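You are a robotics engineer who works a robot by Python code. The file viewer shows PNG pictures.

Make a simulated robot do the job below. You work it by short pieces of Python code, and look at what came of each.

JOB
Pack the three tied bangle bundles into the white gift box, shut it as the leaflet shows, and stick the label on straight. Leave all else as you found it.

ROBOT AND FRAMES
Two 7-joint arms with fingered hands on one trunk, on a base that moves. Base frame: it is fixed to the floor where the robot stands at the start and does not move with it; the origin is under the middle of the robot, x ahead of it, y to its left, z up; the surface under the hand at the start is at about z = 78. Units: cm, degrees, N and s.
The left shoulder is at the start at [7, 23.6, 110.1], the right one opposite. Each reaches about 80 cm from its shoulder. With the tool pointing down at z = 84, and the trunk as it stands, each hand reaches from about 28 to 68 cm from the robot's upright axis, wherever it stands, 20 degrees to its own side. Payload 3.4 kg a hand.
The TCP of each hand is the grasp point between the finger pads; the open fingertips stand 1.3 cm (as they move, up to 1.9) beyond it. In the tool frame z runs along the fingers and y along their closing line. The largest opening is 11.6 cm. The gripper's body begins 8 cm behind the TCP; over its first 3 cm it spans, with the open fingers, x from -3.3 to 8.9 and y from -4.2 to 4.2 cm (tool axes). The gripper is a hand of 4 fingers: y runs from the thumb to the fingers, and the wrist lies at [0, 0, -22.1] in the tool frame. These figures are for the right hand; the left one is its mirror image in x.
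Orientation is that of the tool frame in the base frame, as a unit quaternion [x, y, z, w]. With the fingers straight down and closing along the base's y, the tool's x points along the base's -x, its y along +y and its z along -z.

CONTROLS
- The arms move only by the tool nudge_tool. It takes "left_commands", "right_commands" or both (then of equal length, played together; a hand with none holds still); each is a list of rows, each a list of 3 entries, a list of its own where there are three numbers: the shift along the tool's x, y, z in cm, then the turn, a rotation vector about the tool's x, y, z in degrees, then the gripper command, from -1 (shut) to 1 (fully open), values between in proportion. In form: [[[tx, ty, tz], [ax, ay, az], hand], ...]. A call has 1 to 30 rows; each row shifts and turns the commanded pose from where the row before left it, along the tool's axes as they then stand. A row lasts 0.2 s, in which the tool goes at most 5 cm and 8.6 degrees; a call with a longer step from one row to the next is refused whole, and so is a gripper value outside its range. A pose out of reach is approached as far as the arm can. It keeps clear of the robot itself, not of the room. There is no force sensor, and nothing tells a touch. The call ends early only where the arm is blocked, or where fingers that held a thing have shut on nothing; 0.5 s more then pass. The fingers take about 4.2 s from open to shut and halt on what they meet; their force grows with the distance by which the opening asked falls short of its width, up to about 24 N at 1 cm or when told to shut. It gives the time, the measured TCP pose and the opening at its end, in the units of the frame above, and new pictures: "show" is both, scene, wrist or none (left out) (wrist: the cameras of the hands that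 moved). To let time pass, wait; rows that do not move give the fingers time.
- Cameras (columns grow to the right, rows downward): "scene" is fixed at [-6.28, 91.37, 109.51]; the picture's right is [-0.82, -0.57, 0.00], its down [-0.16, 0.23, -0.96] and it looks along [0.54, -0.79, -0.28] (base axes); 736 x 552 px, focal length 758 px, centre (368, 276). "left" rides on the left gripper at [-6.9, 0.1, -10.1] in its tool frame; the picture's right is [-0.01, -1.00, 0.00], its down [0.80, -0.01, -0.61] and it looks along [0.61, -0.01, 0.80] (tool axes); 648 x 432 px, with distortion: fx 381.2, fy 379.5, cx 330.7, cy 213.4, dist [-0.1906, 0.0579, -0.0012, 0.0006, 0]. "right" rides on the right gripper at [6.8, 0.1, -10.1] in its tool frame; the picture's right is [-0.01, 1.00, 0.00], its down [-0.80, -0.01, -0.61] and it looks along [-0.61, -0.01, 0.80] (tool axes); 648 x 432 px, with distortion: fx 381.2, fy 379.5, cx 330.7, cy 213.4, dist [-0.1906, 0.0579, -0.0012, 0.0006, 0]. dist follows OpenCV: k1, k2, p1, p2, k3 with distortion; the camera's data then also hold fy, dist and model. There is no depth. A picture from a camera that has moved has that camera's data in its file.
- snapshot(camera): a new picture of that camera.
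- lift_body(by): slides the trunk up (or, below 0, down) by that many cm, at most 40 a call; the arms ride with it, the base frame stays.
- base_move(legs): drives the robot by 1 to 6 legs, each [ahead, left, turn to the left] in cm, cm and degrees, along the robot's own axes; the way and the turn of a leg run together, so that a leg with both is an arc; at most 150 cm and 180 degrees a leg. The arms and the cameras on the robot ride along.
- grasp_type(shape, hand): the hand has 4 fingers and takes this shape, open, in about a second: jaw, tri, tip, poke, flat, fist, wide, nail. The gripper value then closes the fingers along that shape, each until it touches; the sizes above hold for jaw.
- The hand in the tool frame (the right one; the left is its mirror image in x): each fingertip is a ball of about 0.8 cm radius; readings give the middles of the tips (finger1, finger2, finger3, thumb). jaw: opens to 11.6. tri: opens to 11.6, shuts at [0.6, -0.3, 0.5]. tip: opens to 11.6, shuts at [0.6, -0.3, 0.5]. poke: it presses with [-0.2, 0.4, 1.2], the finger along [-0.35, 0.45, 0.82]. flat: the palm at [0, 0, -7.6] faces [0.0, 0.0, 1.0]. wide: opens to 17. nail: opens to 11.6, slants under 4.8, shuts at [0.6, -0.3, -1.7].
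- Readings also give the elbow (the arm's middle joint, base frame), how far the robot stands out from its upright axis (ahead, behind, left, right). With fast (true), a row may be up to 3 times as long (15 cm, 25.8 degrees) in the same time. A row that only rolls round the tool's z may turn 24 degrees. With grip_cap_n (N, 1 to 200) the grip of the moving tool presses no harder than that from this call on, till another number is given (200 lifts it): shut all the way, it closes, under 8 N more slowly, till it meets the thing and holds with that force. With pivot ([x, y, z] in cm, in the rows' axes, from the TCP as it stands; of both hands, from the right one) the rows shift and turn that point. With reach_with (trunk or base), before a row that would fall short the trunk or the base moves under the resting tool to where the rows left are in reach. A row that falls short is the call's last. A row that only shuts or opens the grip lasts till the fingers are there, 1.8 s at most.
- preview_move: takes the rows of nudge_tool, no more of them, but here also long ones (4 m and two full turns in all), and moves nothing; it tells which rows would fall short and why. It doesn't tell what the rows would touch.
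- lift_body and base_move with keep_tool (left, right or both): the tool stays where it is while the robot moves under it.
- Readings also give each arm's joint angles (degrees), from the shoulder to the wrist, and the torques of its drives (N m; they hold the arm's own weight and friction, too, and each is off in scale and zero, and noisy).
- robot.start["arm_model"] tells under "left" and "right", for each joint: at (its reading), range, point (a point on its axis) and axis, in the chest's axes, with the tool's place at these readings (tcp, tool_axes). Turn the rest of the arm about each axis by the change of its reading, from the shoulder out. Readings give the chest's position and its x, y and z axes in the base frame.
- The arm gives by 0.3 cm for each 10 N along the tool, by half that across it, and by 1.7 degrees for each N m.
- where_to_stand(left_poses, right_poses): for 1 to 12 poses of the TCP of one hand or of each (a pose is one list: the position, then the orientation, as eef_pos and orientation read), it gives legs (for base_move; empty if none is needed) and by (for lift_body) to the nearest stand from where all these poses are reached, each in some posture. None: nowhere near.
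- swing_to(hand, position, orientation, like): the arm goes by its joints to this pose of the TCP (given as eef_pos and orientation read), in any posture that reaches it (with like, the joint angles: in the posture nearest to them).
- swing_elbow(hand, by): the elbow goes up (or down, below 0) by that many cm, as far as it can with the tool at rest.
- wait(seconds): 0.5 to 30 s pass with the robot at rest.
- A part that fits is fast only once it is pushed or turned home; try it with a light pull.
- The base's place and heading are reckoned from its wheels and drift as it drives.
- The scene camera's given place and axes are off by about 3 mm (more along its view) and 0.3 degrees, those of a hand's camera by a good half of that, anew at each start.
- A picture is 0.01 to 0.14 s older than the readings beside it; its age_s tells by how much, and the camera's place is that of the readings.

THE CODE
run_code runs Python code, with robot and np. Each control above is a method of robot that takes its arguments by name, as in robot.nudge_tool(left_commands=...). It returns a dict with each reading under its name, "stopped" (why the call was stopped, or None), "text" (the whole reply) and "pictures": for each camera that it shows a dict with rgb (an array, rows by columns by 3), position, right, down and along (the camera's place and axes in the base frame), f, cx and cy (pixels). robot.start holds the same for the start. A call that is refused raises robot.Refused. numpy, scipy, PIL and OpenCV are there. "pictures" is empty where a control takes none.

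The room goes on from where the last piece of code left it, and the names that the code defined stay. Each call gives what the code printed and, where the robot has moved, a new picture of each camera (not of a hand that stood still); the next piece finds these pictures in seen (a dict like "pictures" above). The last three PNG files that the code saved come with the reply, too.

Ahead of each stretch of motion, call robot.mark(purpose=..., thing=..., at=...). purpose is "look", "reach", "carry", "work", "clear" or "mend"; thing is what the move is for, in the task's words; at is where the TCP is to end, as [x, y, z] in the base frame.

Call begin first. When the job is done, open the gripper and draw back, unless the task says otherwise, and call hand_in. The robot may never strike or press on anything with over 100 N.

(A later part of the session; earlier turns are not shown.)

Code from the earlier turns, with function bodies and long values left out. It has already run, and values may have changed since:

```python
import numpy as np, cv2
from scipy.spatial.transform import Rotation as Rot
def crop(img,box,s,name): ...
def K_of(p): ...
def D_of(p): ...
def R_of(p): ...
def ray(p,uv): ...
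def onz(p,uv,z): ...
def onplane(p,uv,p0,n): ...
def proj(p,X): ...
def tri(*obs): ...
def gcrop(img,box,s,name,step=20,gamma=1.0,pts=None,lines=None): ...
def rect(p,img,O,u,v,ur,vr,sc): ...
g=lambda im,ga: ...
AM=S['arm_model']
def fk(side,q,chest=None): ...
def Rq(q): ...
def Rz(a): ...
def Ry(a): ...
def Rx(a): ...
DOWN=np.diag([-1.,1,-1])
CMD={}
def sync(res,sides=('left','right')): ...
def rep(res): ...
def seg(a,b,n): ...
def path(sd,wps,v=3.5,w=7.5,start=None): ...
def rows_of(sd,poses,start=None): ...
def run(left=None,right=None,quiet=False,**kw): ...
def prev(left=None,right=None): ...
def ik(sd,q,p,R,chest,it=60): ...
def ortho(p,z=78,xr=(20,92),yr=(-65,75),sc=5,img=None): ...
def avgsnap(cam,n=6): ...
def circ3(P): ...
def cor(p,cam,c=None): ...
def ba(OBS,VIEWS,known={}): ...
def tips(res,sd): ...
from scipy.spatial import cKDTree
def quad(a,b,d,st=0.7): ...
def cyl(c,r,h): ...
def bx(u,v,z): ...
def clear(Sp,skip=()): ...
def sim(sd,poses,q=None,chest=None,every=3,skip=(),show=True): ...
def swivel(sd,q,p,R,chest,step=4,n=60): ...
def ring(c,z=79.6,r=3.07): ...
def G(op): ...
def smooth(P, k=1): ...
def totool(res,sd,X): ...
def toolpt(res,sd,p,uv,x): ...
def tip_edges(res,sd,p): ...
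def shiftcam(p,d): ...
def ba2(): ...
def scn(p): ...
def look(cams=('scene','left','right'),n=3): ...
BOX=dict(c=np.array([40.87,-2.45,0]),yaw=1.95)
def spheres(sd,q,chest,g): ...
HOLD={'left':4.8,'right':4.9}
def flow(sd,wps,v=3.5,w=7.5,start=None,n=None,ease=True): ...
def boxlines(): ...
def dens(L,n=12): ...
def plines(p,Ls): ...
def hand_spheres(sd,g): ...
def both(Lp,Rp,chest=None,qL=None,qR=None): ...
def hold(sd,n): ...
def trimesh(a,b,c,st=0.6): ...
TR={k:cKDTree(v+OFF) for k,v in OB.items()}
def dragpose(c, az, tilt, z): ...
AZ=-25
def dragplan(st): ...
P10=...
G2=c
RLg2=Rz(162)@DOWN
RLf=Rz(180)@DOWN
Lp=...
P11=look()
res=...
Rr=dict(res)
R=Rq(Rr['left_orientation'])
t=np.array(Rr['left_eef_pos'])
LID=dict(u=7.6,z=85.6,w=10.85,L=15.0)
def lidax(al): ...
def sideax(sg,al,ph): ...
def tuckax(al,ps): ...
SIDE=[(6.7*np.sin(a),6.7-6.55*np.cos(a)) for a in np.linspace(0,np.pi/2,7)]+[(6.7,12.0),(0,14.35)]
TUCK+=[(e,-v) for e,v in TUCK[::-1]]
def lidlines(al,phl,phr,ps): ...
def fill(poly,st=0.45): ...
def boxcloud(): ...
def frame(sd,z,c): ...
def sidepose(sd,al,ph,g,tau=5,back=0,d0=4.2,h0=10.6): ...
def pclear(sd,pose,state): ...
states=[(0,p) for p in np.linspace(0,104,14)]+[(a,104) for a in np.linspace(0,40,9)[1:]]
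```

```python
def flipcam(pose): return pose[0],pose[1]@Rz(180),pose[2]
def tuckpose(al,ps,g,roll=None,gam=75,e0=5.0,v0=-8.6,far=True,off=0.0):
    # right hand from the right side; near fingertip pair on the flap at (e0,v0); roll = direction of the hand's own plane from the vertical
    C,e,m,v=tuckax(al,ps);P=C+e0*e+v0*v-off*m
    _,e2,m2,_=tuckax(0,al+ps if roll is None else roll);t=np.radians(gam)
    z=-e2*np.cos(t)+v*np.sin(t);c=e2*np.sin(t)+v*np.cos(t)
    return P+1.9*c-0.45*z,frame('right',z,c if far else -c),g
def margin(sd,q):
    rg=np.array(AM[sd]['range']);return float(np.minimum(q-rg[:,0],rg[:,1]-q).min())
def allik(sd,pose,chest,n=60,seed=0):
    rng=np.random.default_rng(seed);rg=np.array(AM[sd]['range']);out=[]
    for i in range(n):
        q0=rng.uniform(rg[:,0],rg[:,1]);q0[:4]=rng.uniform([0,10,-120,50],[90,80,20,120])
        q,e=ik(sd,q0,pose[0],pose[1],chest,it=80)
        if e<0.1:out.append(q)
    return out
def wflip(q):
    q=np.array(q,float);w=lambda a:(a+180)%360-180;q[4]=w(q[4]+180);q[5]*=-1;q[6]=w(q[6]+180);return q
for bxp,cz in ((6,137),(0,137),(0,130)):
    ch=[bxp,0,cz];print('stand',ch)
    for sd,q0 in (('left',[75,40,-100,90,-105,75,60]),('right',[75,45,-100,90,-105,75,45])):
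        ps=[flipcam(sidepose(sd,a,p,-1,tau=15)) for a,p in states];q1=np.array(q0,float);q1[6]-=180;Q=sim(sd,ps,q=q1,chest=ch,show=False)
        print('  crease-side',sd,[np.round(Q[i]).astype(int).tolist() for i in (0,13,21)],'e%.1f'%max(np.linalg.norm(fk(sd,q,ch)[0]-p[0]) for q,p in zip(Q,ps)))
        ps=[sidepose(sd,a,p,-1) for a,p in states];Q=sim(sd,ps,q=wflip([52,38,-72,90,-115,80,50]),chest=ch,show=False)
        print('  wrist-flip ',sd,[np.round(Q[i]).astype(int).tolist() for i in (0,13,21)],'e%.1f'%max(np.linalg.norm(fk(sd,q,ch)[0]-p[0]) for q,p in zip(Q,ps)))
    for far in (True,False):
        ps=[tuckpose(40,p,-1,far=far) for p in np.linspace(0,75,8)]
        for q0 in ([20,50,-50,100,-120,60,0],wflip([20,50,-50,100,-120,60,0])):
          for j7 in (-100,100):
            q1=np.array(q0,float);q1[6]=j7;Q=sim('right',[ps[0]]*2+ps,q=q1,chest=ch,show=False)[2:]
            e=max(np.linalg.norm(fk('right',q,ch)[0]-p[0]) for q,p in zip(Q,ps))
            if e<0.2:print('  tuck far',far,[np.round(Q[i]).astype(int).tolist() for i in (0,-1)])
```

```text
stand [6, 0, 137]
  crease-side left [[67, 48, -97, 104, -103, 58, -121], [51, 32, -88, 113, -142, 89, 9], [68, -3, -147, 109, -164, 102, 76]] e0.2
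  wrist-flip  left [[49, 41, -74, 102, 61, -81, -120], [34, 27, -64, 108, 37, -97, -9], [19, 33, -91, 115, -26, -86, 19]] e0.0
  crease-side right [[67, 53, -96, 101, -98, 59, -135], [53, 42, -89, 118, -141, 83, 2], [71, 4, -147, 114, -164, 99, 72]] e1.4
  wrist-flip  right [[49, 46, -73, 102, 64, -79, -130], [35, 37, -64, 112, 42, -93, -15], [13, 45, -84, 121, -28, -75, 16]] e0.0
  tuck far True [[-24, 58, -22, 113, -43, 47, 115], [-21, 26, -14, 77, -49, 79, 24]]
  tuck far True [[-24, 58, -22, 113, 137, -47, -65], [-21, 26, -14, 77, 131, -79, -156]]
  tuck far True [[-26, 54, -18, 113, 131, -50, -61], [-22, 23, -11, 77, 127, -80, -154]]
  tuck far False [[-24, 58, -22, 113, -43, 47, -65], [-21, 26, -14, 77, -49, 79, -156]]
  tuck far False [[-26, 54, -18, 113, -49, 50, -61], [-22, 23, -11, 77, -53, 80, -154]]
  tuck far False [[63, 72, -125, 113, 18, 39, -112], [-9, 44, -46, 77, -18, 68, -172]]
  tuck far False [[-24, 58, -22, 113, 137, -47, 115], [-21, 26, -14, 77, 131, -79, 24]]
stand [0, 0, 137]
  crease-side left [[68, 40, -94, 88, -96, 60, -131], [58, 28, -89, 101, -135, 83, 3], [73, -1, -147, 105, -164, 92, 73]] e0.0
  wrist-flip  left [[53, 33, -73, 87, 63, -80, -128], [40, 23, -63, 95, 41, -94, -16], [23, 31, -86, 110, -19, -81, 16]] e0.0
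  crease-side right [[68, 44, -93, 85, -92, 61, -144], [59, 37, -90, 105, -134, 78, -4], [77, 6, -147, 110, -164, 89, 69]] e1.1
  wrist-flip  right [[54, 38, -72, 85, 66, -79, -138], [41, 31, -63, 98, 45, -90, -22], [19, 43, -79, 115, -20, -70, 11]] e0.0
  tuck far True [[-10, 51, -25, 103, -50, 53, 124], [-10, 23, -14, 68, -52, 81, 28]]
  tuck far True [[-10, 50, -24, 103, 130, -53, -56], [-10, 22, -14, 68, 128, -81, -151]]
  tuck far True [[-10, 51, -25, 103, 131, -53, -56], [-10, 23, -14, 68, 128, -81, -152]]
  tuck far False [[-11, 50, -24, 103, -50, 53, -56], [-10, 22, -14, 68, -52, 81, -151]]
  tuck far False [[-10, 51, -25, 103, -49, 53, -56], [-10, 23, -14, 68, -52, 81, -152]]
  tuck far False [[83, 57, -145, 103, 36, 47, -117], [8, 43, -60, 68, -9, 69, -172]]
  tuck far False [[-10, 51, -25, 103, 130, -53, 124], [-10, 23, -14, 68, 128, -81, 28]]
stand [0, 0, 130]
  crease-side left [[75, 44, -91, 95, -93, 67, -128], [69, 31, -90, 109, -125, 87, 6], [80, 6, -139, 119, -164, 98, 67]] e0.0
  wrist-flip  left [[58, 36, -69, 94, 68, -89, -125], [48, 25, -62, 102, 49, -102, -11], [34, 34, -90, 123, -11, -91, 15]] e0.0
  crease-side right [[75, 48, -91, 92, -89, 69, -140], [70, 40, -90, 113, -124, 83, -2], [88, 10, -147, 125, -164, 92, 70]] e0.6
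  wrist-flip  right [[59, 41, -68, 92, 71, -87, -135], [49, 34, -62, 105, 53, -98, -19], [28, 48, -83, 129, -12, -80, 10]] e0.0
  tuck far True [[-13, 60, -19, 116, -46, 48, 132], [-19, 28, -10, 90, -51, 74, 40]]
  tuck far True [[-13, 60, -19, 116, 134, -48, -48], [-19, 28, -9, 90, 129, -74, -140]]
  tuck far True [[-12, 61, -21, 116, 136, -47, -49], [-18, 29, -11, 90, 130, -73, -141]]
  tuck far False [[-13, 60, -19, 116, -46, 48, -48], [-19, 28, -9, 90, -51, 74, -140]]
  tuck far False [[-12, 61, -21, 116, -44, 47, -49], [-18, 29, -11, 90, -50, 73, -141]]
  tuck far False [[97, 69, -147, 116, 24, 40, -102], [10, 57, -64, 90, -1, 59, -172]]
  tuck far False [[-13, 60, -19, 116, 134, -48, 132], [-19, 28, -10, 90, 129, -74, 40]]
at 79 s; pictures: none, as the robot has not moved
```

```python
ch=res['chest position']
preL=sidepose('left',0,0,G(2.5),back=5);preR=sidepose('right',0,0,G(2.5),back=5)
LpA=flow('left',[(bx(-1.5,2,90),Rz(172)@DOWN,G(6)),((41,10,98),Rz(145)@DOWN,G(4.5)),((44,14,103),Rz(115)@DOWN,G(3)),preL],w=8.3)
QL=sim('left',LpA,every=2)
for sd,q0,pre in (('left',QL[-1],preL),('right',res['right_joint angles'],preR)):
    ps=[pre]+[sidepose(sd,0,p,-1) for p in np.linspace(0,100,21)]
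    Q=sim(sd,ps,q=q0,every=3,skip=('lid',))
qA=Q[-1];st=ps[-1]
Rp=flow('right',[sidepose('right',0,100,G(5),back=5),tuckpose(0,0,G(3),v0=-15),tuckpose(0,0,G(3))],start=st)
sim('right',Rp+[tuckpose(a,p,-1) for a,p in zip(np.linspace(0,40,16),np.linspace(0,75,16))],q=qA,every=3,skip=('lid',))
for far in (True,False):
  for a,p in ((0,0),(40,0),(40,75)):
    sol=allik('right',tuckpose(a,p,-1,far=far),ch,n=30);sol.sort(key=lambda q:-margin('right',q));print(far,a,p,[np.round(q).astype(int).tolist() for q in sol if q[5]>0][:3])
```

```text
0 [38.52 -2.17 86.32] e0.0 [  21   15  -83  100 -157   88  170] elb [ 33.  28. 112.] hand ('box', 2.1) arm ('lid', 5.3)
2 [39.62  0.59 91.32] e0.0 [  26   21  -81  112 -151   95  162] elb [ 35.  31. 113.] hand ('lid', 4.0) arm ('lid', 6.0)
4 [40.37  6.54 95.52] e0.0 [  30   35  -79  126 -144   96  149] elb [ 35.  37. 117.] hand ('lid', 2.7) arm ('lid', 8.3)
6 [41.33 10.85 98.95] e0.0 [  35   45  -77  135 -136   96  133] elb [ 36.  41. 120.] hand ('lid', 2.3) arm ('lid', 10.9)
8 [ 42.85  13.42 102.2 ] e0.0 [  41   51  -75  139 -127   95  116] elb [ 36.  43. 123.] hand ('lid', 2.9) arm ('lid', 13.8)
10 [ 44.86  13.99 102.96] e0.0 [  45   54  -74  137 -123   92   97] elb [ 36.  44. 125.] hand ('lid', 3.2) arm ('lid', 14.4)
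12 [ 47.36  13.56 102.11] e0.0 [  47   54  -74  132 -121   87   79] elb [ 37.  44. 125.] hand ('lid', 2.5) arm ('lid', 13.5)
13 [ 47.99  13.33 101.68] e0.0 [  47   53  -75  130 -121   86   75] elb [ 37.  44. 125.] hand ('lid', 2.4) arm ('lid', 13.1)
0 [ 47.99  13.33 101.68] e0.0 [  47   53  -75  130 -121   86   75] elb [ 37.  44. 125.] hand ('leaflet', 5.9) arm ('leaflet', 15.6)
3 [47.27 12.8  96.7 ] e0.0 [  41   51  -78  126 -129   81   85] elb [ 36.  43. 123.] hand ('leaflet', 2.3) arm ('leaflet', 11.3)
6 [46.22 12.44 96.7 ] e0.0 [  38   50  -77  128 -133   82  102] elb [ 35.  43. 122.] hand ('leaflet', 4.7) arm ('leaflet', 11.7)
9 [45.31 11.81 96.7 ] e0.0 [  34   49  -75  130 -137   85  118] elb [ 35.  42. 121.] hand ('leaflet', 4.6) arm ('leaflet', 12.2)
12 [44.59 10.97 96.7 ] e0.0 [  31   46  -74  130 -141   89  134] elb [ 34.  41. 120.] hand ('leaflet', 5.2) arm ('leaflet', 12.5)
15 [44.11  9.97 96.7 ] e0.0 [  28   43  -73  130 -145   93  149] elb [ 34.  40. 118.] hand ('leaflet', 6.6) arm ('leaflet', 12.7)
18 [43.91  8.88 96.7 ] e0.0 [  26   38  -71  129 -148   97  164] elb [ 34.  38. 117.] hand ('leaflet', 7.9) arm ('leaflet', 12.1)
21 [43.99  7.77 96.7 ] e0.0 [  16   31  -63  127 -155  103  172] elb [ 31.  35. 114.] hand ('leaflet', 8.8) arm ('leaflet', 12.6)
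0 [ 49.04 -17.71 101.68] e0.0 [  48   61  -74  130 -117   81   65] elb [ 35. -46. 127.] hand ('box', 14.9) arm ('box', 33.8)
3 [ 48.29 -17.24  96.7 ] e0.0 [  42   58  -77  126 -125   76   75] elb [ 34. -46. 125.] hand ('box', 9.9) arm ('box', 28.8)
6 [ 47.22 -16.94  96.7 ] e0.0 [  39   59  -76  128 -129   77   92] elb [ 34. -46. 125.] hand ('box', 9.9) arm ('box', 28.8)
9 [ 46.27 -16.38  96.7 ] e0.0 [  36   58  -75  130 -133   79  109] elb [ 33. -46. 124.] hand ('box', 9.9) arm ('box', 28.6)
12 [ 45.49 -15.59  96.7 ] e0.0 [  33   56  -74  132 -137   82  126] elb [ 33. -45. 123.] hand ('box', 9.7) arm ('box', 28.5)
15 [ 44.95 -14.62  96.7 ] e0.0 [  31   53  -73  132 -140   85  143] elb [ 33. -44. 122.] hand ('box', 9.5) arm ('box', 28.5)
18 [ 44.67 -13.55  96.7 ] e0.0 [  28   49  -71  132 -143   90  158] elb [ 33. -43. 120.] hand ('box', 9.5) arm ('box', 28.5)
21 [ 44.68 -12.44  96.7 ] e0.0 [  25   44  -68  130 -146   95  172] elb [ 33. -41. 118.] hand ('box', 9.5) arm ('box', 28.5)
0 [ 44.53 -12.41  98.29] e0.0 [  25   44  -66  133 -145   98  172] elb [ 33. -41. 118.] hand ('box', 11.1) arm ('box', 30.1)
3 [ 44.42 -12.55 103.09] e0.0 [  16   43  -46  137 -132  104  172] elb [ 31. -41. 117.] hand ('box', 15.8) arm ('box', 33.7)
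6 [ 45.37 -13.49 105.03] e0.0 [   5   40  -24  132 -116  103  172] elb [ 27. -40. 116.] hand ('box', 17.0) arm ('box', 33.5)
9 [ 46.74 -14.85 106.37] e0.0 [  -2   29   -5  124 -106  109  172] elb [ 25. -37. 113.] hand ('box', 17.9) arm ('box', 29.8)
12 [ 48.07 -16.18 107.17] e0.9 [  -5   16   10  115 -102  115  172] elb [ 23. -32. 111.] hand ('box', 18.1) arm ('box', 25.6)
15 [ 48.92 -17.03 107.52] e2.9 [ -7   7  21 105 -96 115 172] elb [ 22. -28. 110.] hand ('box', 17.4) arm ('box', 23.7)
18 [ 48.87 -12.4  107.55] e3.8 [ -10   -9   24  109 -105  115  172] elb [ 21. -21. 110.] hand ('box', 16.7) arm ('box', 21.6)
21 [ 47.18 -10.78 107.47] e1.4 [ -14  -12   22  116 -107  115  172] elb [ 19. -19. 110.] hand ('box', 18.2) arm ('box', 22.6)
24 [ 42.49 -10.94 106.32] e0.0 [ -26  -14   24  124 -103  112  148] elb [ 13. -18. 112.] hand ('box', 16.7) arm ('box', 24.8)
27 [ 38.41 -11.08 103.93] e0.0 [-36 -16  26 122 -99 109 114] elb [  9. -17. 114.] hand ('box', 13.4) arm ('box', 23.5)
30 [ 35.32 -11.19 100.61] e0.0 [-40 -16  28 112 -94 108  80] elb [  8. -17. 115.] hand ('box', 9.7) arm ('box', 19.8)
33 [ 33.43 -11.25  96.77] e0.0 [-37 -13  28  97 -92 110  48] elb [  9. -19. 114.] hand ('box', 5.9) arm ('box', 16.7)
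35 [ 32.87 -11.27  94.15] e0.0 [-32 -10  28  84 -91 111  27] elb [ 10. -20. 113.] hand ('box', 2.9) arm ('box', 15.2)
True 0 0 [[62, 73, -105, 113, -12, 42, 146], [36, 73, -76, 113, -24, 45, 155], [24, 71, -62, 113, -30, 46, 160]]
True 40 0 [[24, 81, -98, 122, 9, 36, 59], [34, 81, -109, 123, 12, 36, 57], [4, 81, -77, 123, 4, 36, 64]]
True 40 75 [[-6, 55, -72, 84, 2, 66, -16], [-16, 52, -56, 84, -8, 66, -9], [9, 56, -93, 84, 15, 67, -25]]
False 0 0 [[-12, 47, -13, 113, -64, 67, 2], [-10, 51, -18, 113, -60, 62, -1], [52, 73, -95, 113, -16, 43, -31]]
False 40 0 [[45, 80, -121, 123, 15, 37, -126], [43, 80, -119, 123, 15, 37, -125], [30, 81, -104, 123, 11, 36, -122]]
False 40 75 [[23, 54, -113, 84, 27, 70, 148], [21, 54, -110, 84, 26, 69, 149], [17, 55, -104, 84, 22, 68, 151]]
at 79 s; pictures: none, as the robot has not moved
```

```python
preL=sidepose('left',0,0,G(2.5),tau=3,back=5);preR=sidepose('right',0,0,G(2.5),back=5)
LpA=flow('left',[(bx(-1.5,2,90),Rz(172)@DOWN,G(6)),((41,10,98),Rz(145)@DOWN,G(4.5)),((44,14,103),Rz(115)@DOWN,G(3)),preL],w=8.3)
RpA=hold('right',len(LpA)-5)+flow('right',[preR],n=5)
prev(left=LpA,right=RpA);both(LpA,RpA)
robot.mark(purpose='reach',thing='side flaps of the gift box lid',at=list(sidepose('left',0,0,0)[0]))
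res=run(left=LpA,right=RpA)
def showlid(st,P=None,sbox=(290,20,600,330)):
    P=P or look()
    for k,n in (('left','a.png'),('right','b.png')): gcrop(P[k]['rgb'],(0,0,648,432),2,n,step=40,lines=plines(P[k],lidlines(*st)+boxlines()[:2]))
    gcrop(P['scene']['rgb'],sbox,3,'c.png',lines=plines(P['scene'],lidlines(*st)+boxlines()[:1]),gamma=0.8);return P
P12=showlid((0,0,0,0))
```

```text
left every row is in reach
left fingertips at the last pose, as now bent (base frame): [[43.4, 14.9, 101.0], [43.4, 11.1, 101.2], [52.5, 11.4, 101.2], [52.4, 15.2, 101.0]]
right every row is in reach
right fingertips at the last pose, as now bent (base frame): [[46.6, -19.6, 101.0], [46.5, -15.8, 101.3], [51.1, -15.7, 101.4], [51.2, -19.5, 101.0]]
hand-hand [13.3 14.3 15.4 17.8 20.6 23.1 24.6 25.9 26.8 26.8 25.9 24.8 23.7 23. ]
t 82.1 stopped None chest [16.04, -0.02, 137.07] base [15.78, 0.08, -0.1]
left [47.98, 13.32, 101.69] err [-0.01  0.18 -0.  ] [ 0.09 -0.26  0.33] open 2.59 q [47.2, 50.9, -75.0, 130.1, -121.9, 89.0, 77.5] elbow [37.64, 42.98, 124.51]
right [48.71, -17.72, 101.72] err [-0.33 -0.01  0.04] [-0.29 -0.09 -0.01] open 2.47 q [47.6, 61.5, -73.9, 130.9, -117.1, 82.0, 65.3] elbow [34.45, -46.37, 126.97]
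at 82 s; pictures: scene, right, left, a.png, b.png, c.png
```

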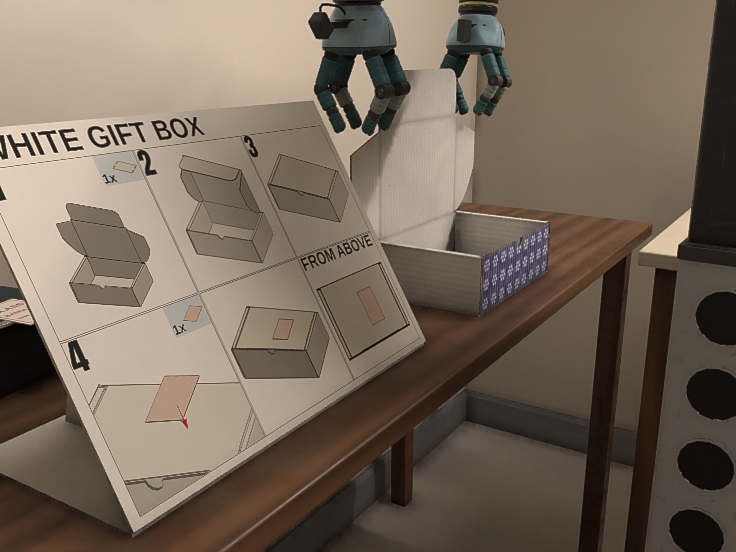

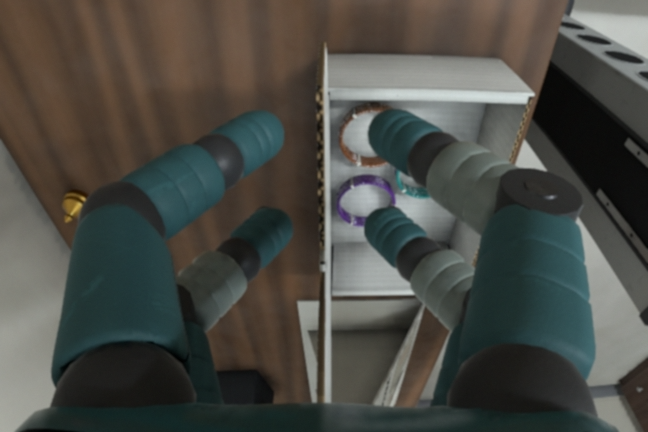

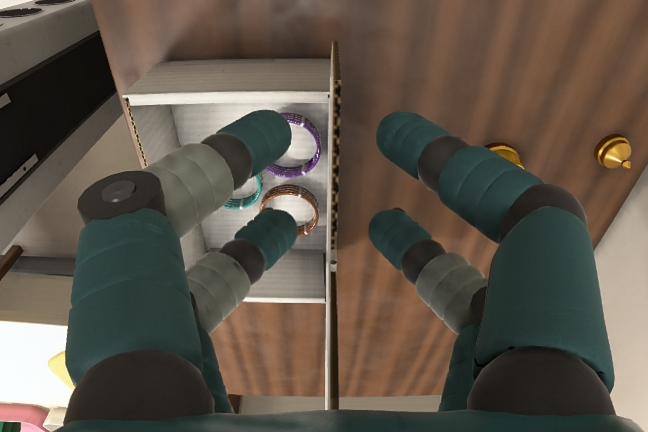

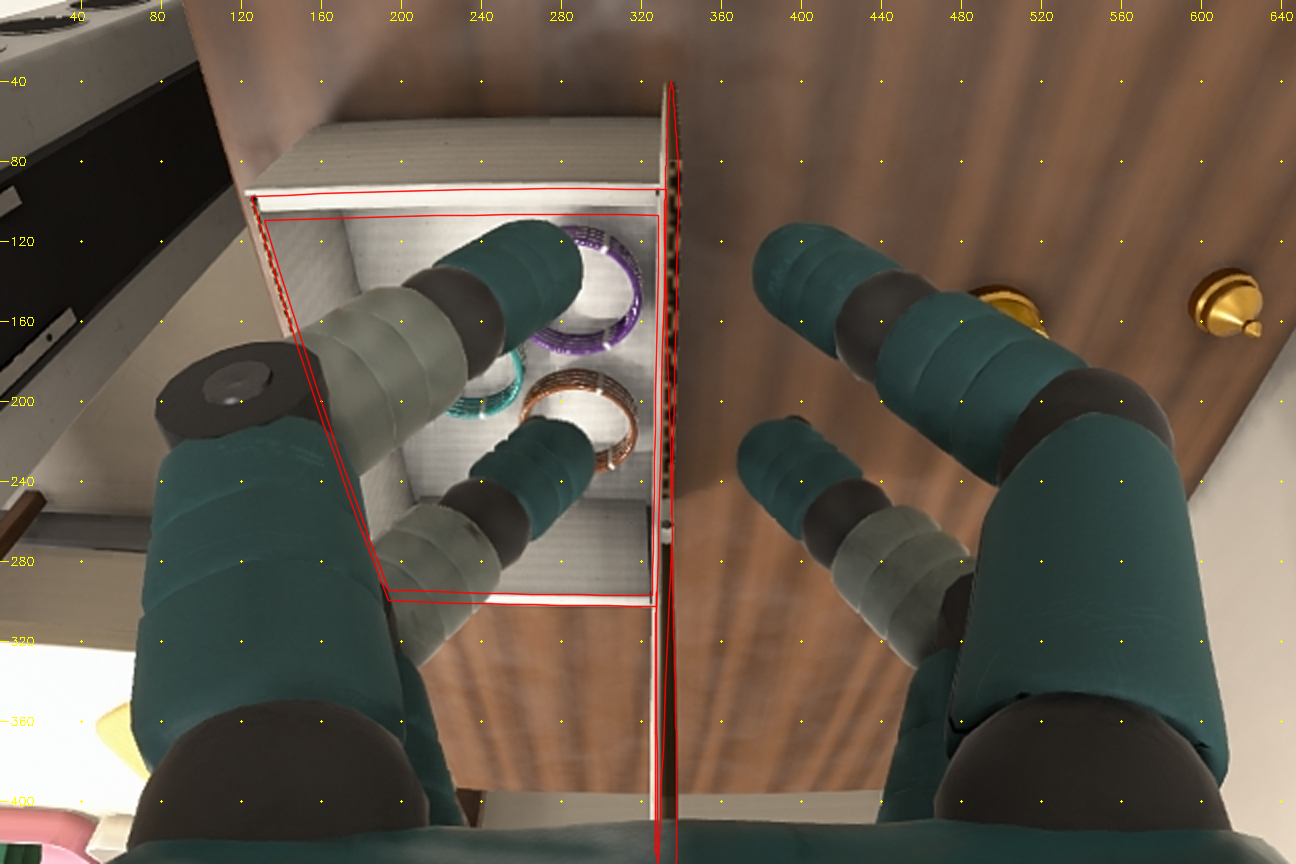

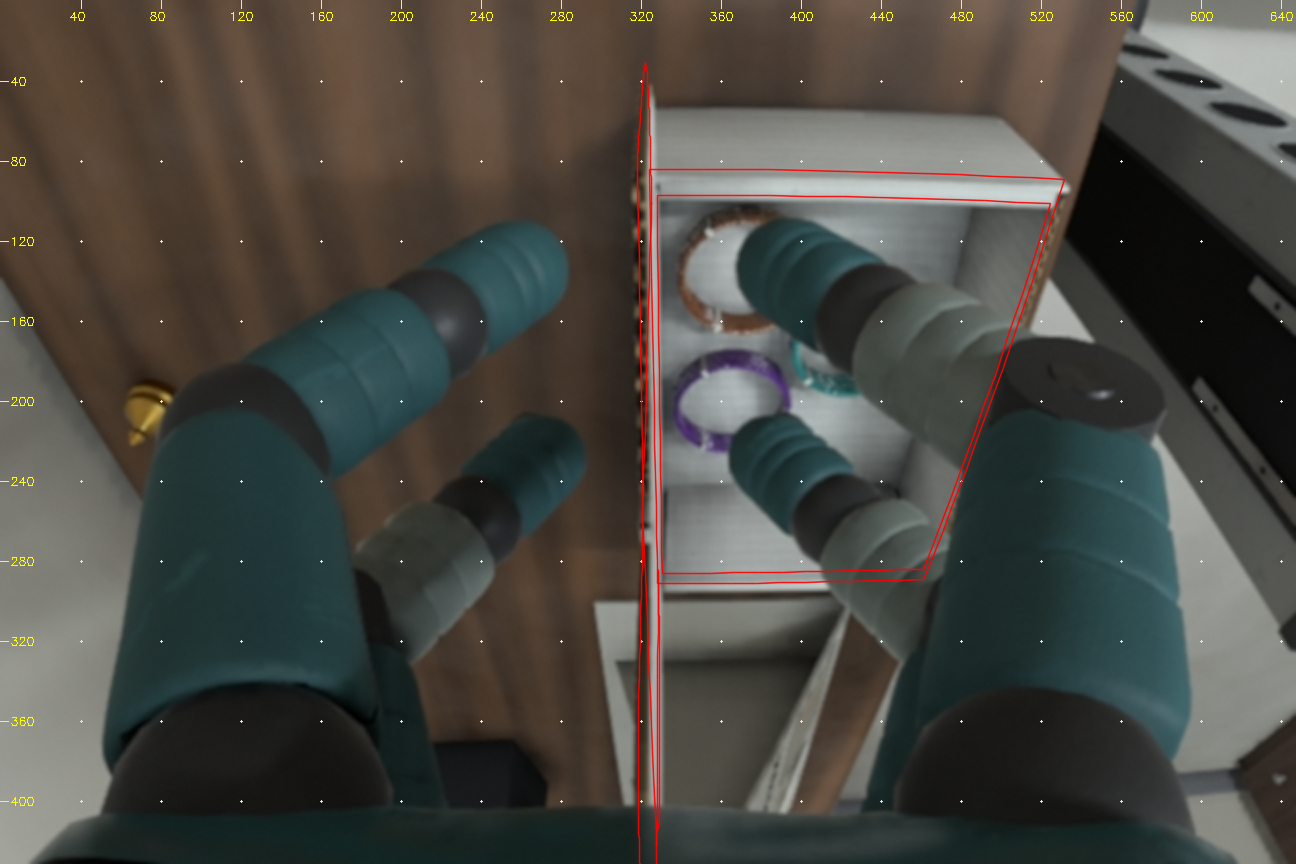

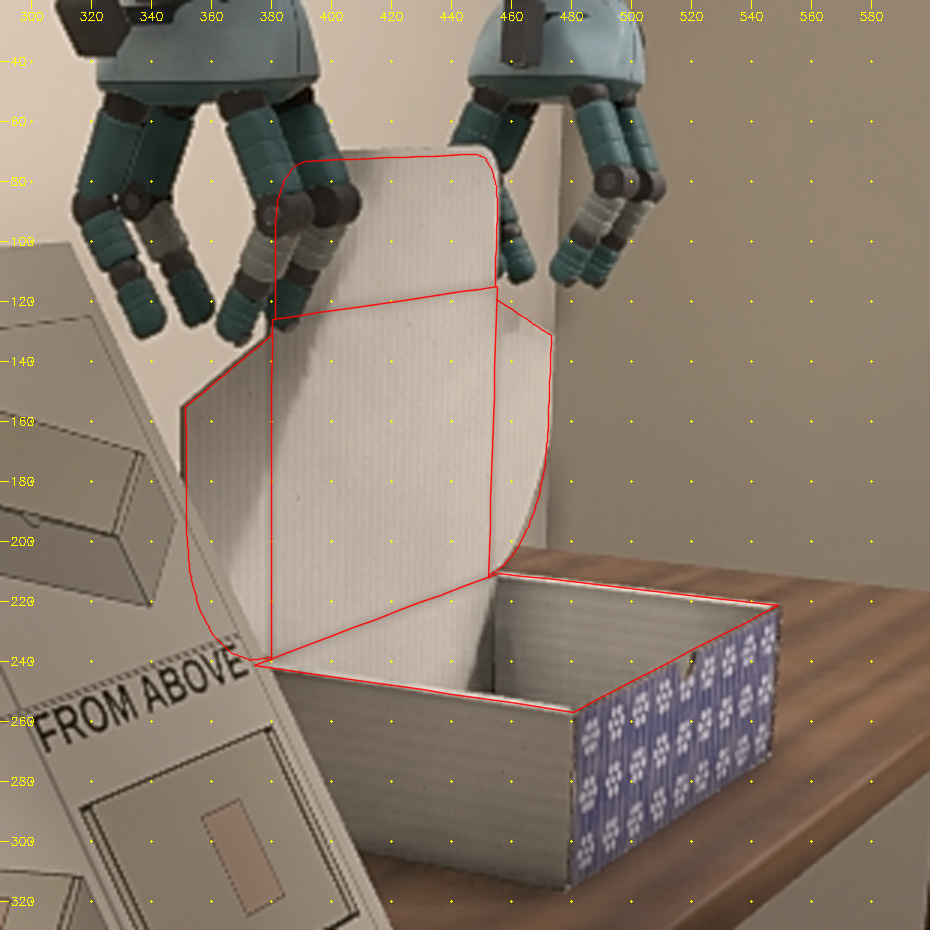

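```python
BOX['c']=np.array([40.92,-2.24,0]);LID['u']=7.55;LID['w']=10.8
TL=6.85;TUCK=[(0,-10.6)]+[(TL-2.5+2.5*np.sin(a),-8.1-2.5*np.cos(a)) for a in np.linspace(0,np.pi/2,5)];TUCK+=[(e,-v) for e,v in TUCK[::-1]]
def bias(sd,d): CMD[sd]=(CMD[sd][0]+d,CMD[sd][1])
bias('right',[-0.2,0.03,0.05])
TAU={'left':2,'right':5}
def sp(sd,al,ph,g,**k): return sidepose(sd,al,ph,g,tau=TAU[sd],d0=4.1,h0=10.8,**k)
print(pclear('left',sp('left',0,0,G(2.5)),(0,0,0,0)))
res=run(**{sd:path(sd,[(*sp(sd,0,0,G(1.8)),1.7),(None,None,-1)]) for sd in ('left','right')},grip_cap_n=10)
for sd in ('left','right'):print(res[sd+'_fingertips'],res[sd+'_joint torques'])
```

```text
{'lid': (2.2, 16), 'L': (1.3, 24), 'R': (22.8, 35), 'tuck': (1.0, 35), 'box': (10.1, 24), 'leaf': 1.8, 'table': 17.5}
t 84.5 stopped None chest [16.06, 0.0, 137.06] base [15.78, 0.08, -0.1]
left [47.74, 12.94, 96.94] err [-0.22  0.01  0.04] [-0.19 -0.21  0.4 ] open 0.0 q [44.5, 48.7, -80.2, 124.3, -128.2, 83.6, 76.8] elbow [37.64, 42.16, 123.24]
right [49.01, -16.97, 96.84] err [ 0.04 -0.05 -0.06] [-0.3  -0.09 -0.09] open 0.0 q [43.5, 57.4, -77.4, 124.5, -123.6, 77.3, 64.5] elbow [34.84, -45.16, 125.11]
[[-1.93, 0.66, 0.41], [1.89, 0.71, 0.35], [1.85, -0.63, 0.64], [-1.92, -0.74, 0.45]] [10.0, 2.19, 4.85, 3.32, -0.21, -0.05, 0.16]
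[[1.98, 0.69, 0.41], [-1.89, 0.74, 0.42], [-1.88, -0.58, 0.49], [1.92, -0.57, 0.48]] [8.12, 2.78, 3.91, 2.32, 0.04, -0.07, -0.1]
at 85 s; pictures: scene, right, left
```

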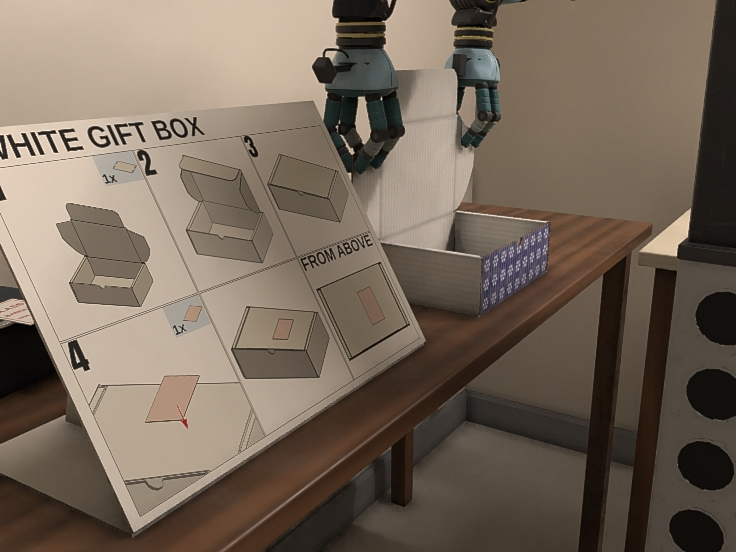

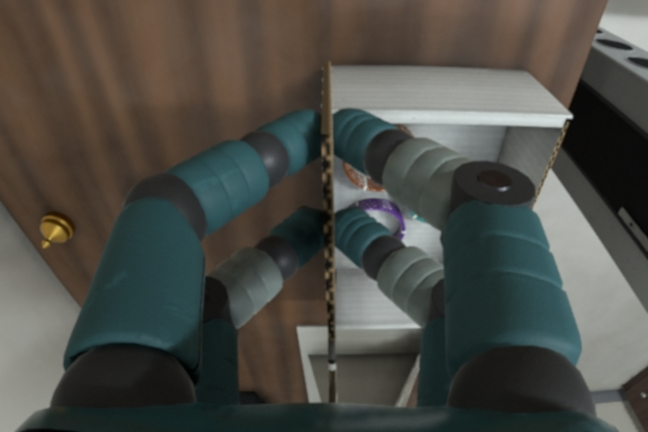

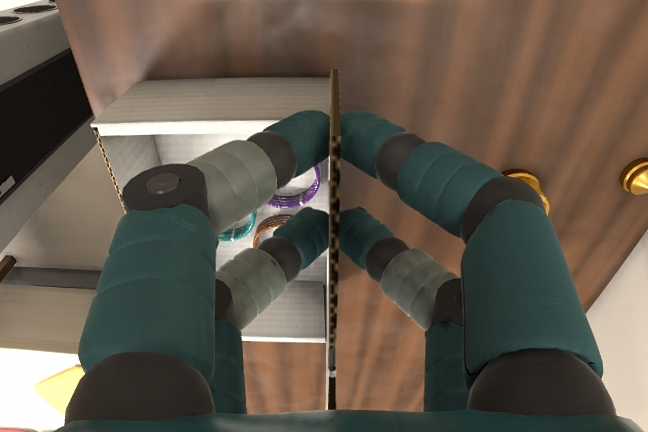

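```python
robot.mark(purpose='work',thing='side flaps of the gift box lid',at=list(sp('left',0,97,0)[0]))
full={sd:[sp(sd,0,p,-1) for p in np.linspace(0,97,20)[1:]] for sd in ('left','right')};prev(**full)
res=run(**{sd:[sp(sd,0,p,-1) for p in (3,8,14,20,26,32,38,44,48)] for sd in ('left','right')})
for sd in ('left','right'):print(res[sd+'_fingertips'],res[sd+'_joint torques'])
P13=showlid((0,48,48,0))
```

```text
left every row is in reach
left fingertips at the last pose, as now bent (base frame): [[42.3, 7.1, 96.4], [46.0, 7.7, 96.5], [45.8, 9.1, 96.4], [42.0, 8.5, 96.4]]
right every row is in reach
right fingertips at the last pose, as now bent (base frame): [[43.0, -11.5, 96.2], [46.7, -11.8, 96.6], [46.6, -13.2, 96.5], [42.8, -12.8, 96.2]]
t 86.9 stopped None chest [16.02, 0.0, 137.06] base [15.78, 0.08, -0.1]
left [44.94, 11.64, 96.8] err [-0.01  0.18 -0.1 ] [ 0.29 -0.18  0.29] open 0.0 q [34.0, 45.6, -74.4, 128.9, -137.2, 90.7, 127.2] elbow [35.32, 40.88, 120.16]
right [45.74, -15.6, 96.88] err [-0.11  0.05 -0.02] [-0.11 -0.11 -0.23] open 0.0 q [33.2, 56.5, -72.8, 132.1, -135.6, 82.0, 118.7] elbow [32.88, -45.21, 122.95]
[[-1.93, 0.66, 0.41], [1.89, 0.71, 0.35], [1.81, -0.68, 0.44], [-1.92, -0.74, 0.45]] [8.05, -0.55, 3.97, 4.33, -0.13, -0.93, 0.21]
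[[1.98, 0.69, 0.41], [-1.89, 0.74, 0.42], [-1.88, -0.58, 0.49], [1.87, -0.75, 0.47]] [6.44, 0.68, 3.56, 3.29, 0.22, -1.06, -0.08]
at 87 s; pictures: scene, right, left, a.png, b.png, c.png
```

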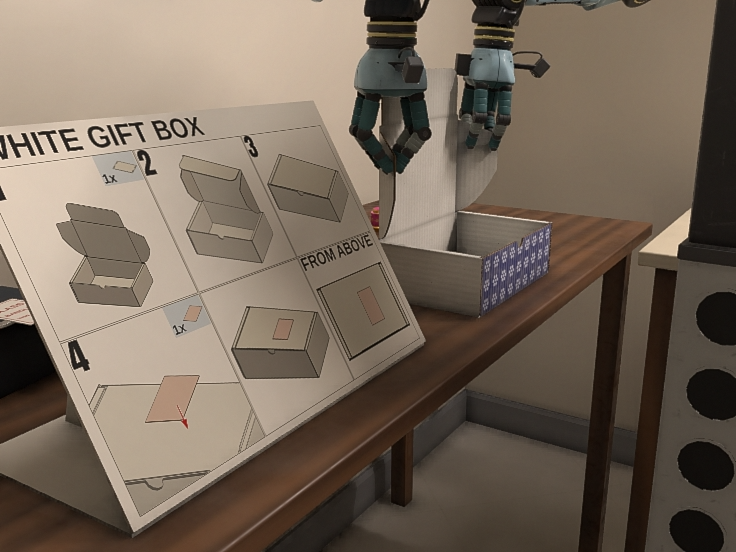

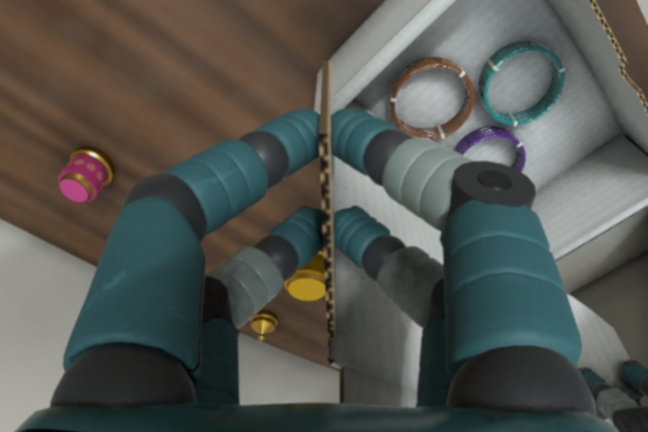

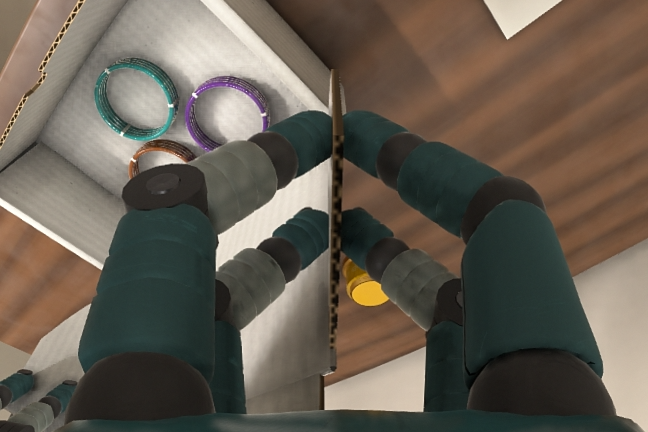

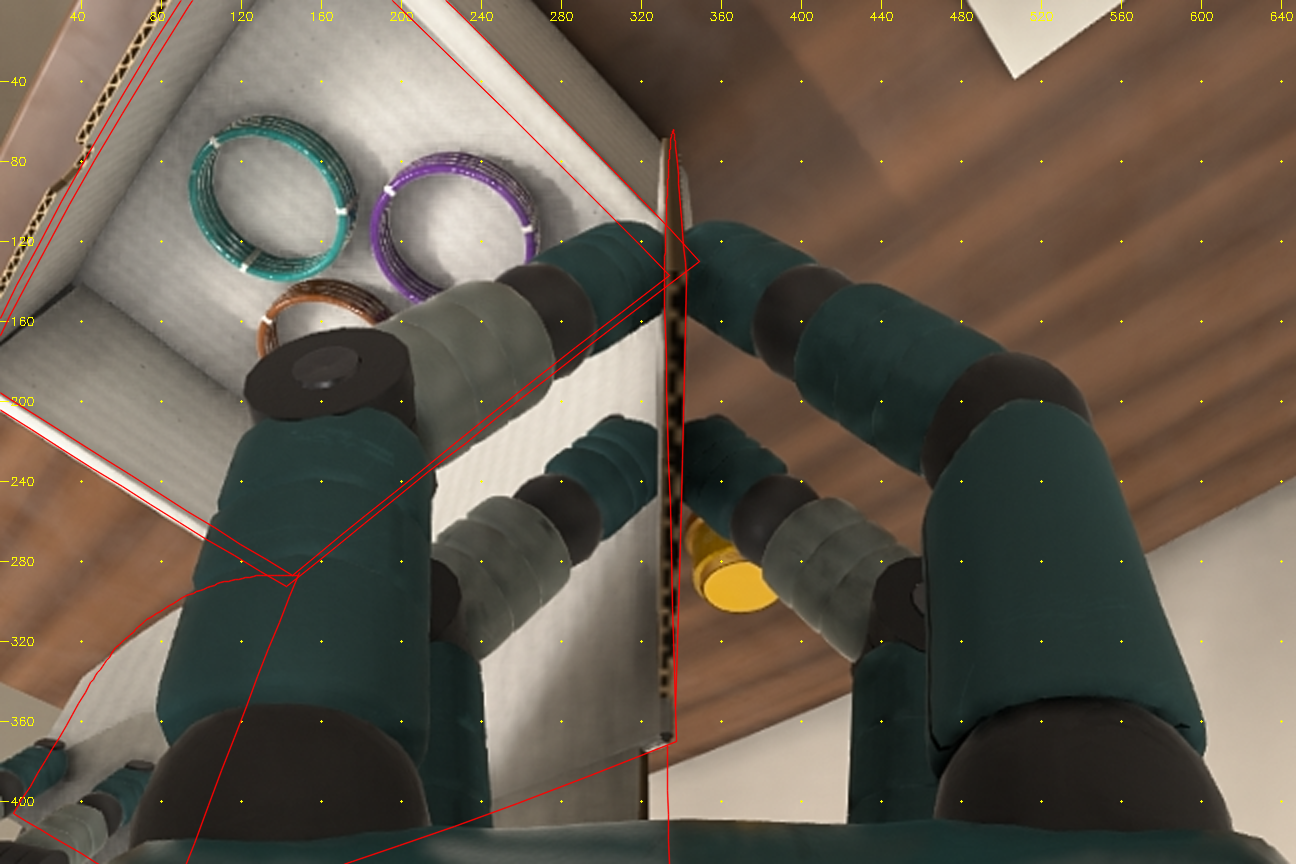

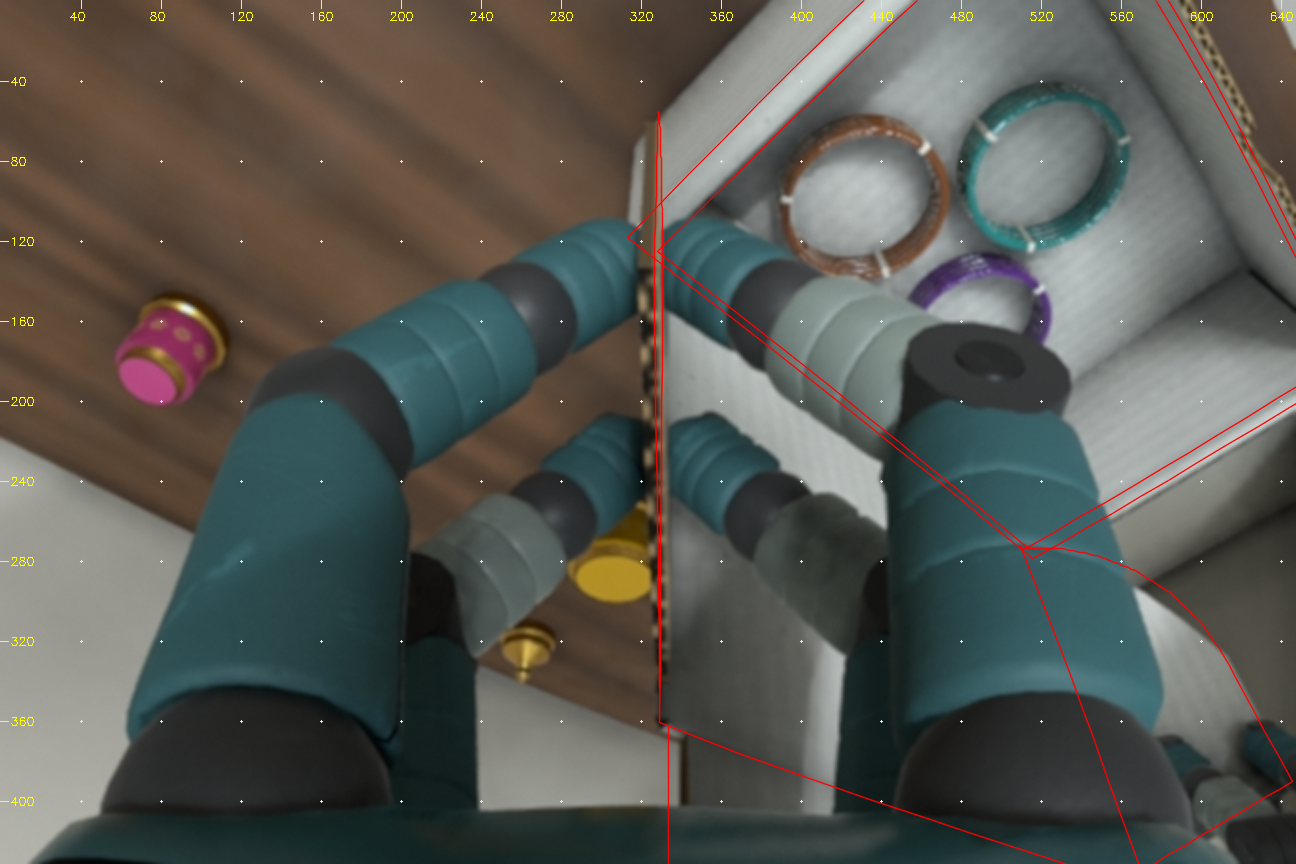

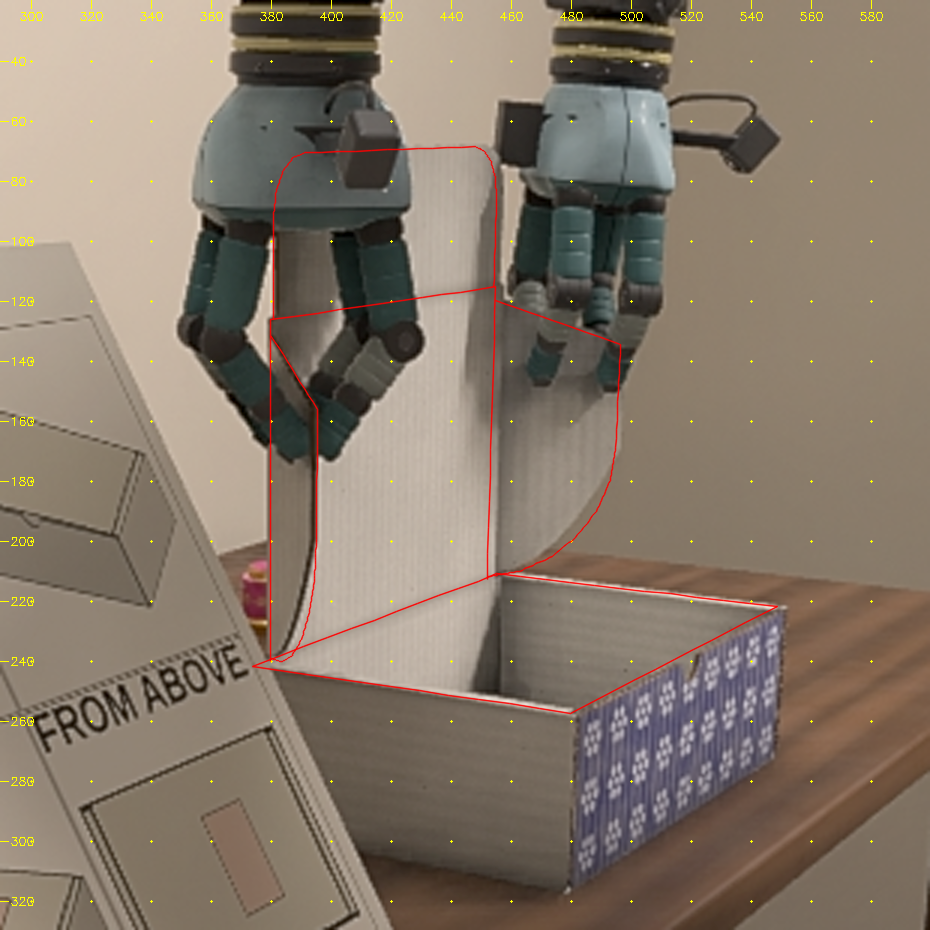

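```python
def sp2(sd,ph,g,**k):
    p,R,g=sp(sd,0,ph,g,**k);O,eh,n,v=lidax(0);sg=1 if sd=='left' else -1;f=np.radians(ph)
    off=0.13*(n*(1-np.cos(f))+sg*v*np.sin(f))+0.1*(sg*v*(1-np.cos(f))-n*np.sin(f))+0.1*n
    return p+off,R,g
res=run(**{sd:[sp2(sd,p,-1) for p in (51,57,64,71,78,85,91,96,99)] for sd in ('left','right')})
for sd in ('left','right'):print(res[sd+'_fingertips'],res[sd+'_joint torques'])
P14=showlid((0,99,99,0))
```

```text
t 90.1 stopped None chest [15.93, -0.05, 137.13] base [15.78, 0.08, -0.1]
left [43.8, 8.32, 96.96] err [-0.1   0.05  0.06] [0.01 0.27 0.42] open 0.0 q [19.3, 32.9, -63.3, 126.7, -149.3, 102.8, 172.9] elbow [32.42, 36.2, 114.74]
right [44.56, -12.6, 96.96] err [-0.02 -0.08  0.06] [-0.04  0.06  0.27] open 0.0 q [25.2, 45.1, -68.4, 131.3, -145.5, 94.6, 171.0] elbow [32.68, -41.08, 118.48]
[[-1.93, 0.66, 0.41], [1.89, 0.71, 0.35], [1.81, -0.68, 0.44], [-1.92, -0.74, 0.45]] [7.6, -1.09, 2.55, 4.54, -0.06, -0.47, 0.22]
[[1.98, 0.69, 0.41], [-1.89, 0.74, 0.42], [-1.88, -0.58, 0.49], [1.87, -0.75, 0.47]] [6.75, 1.23, 3.01, 3.15, -0.05, -0.33, -0.04]
at 90 s; pictures: scene, right, left, a.png, b.png, c.png
```

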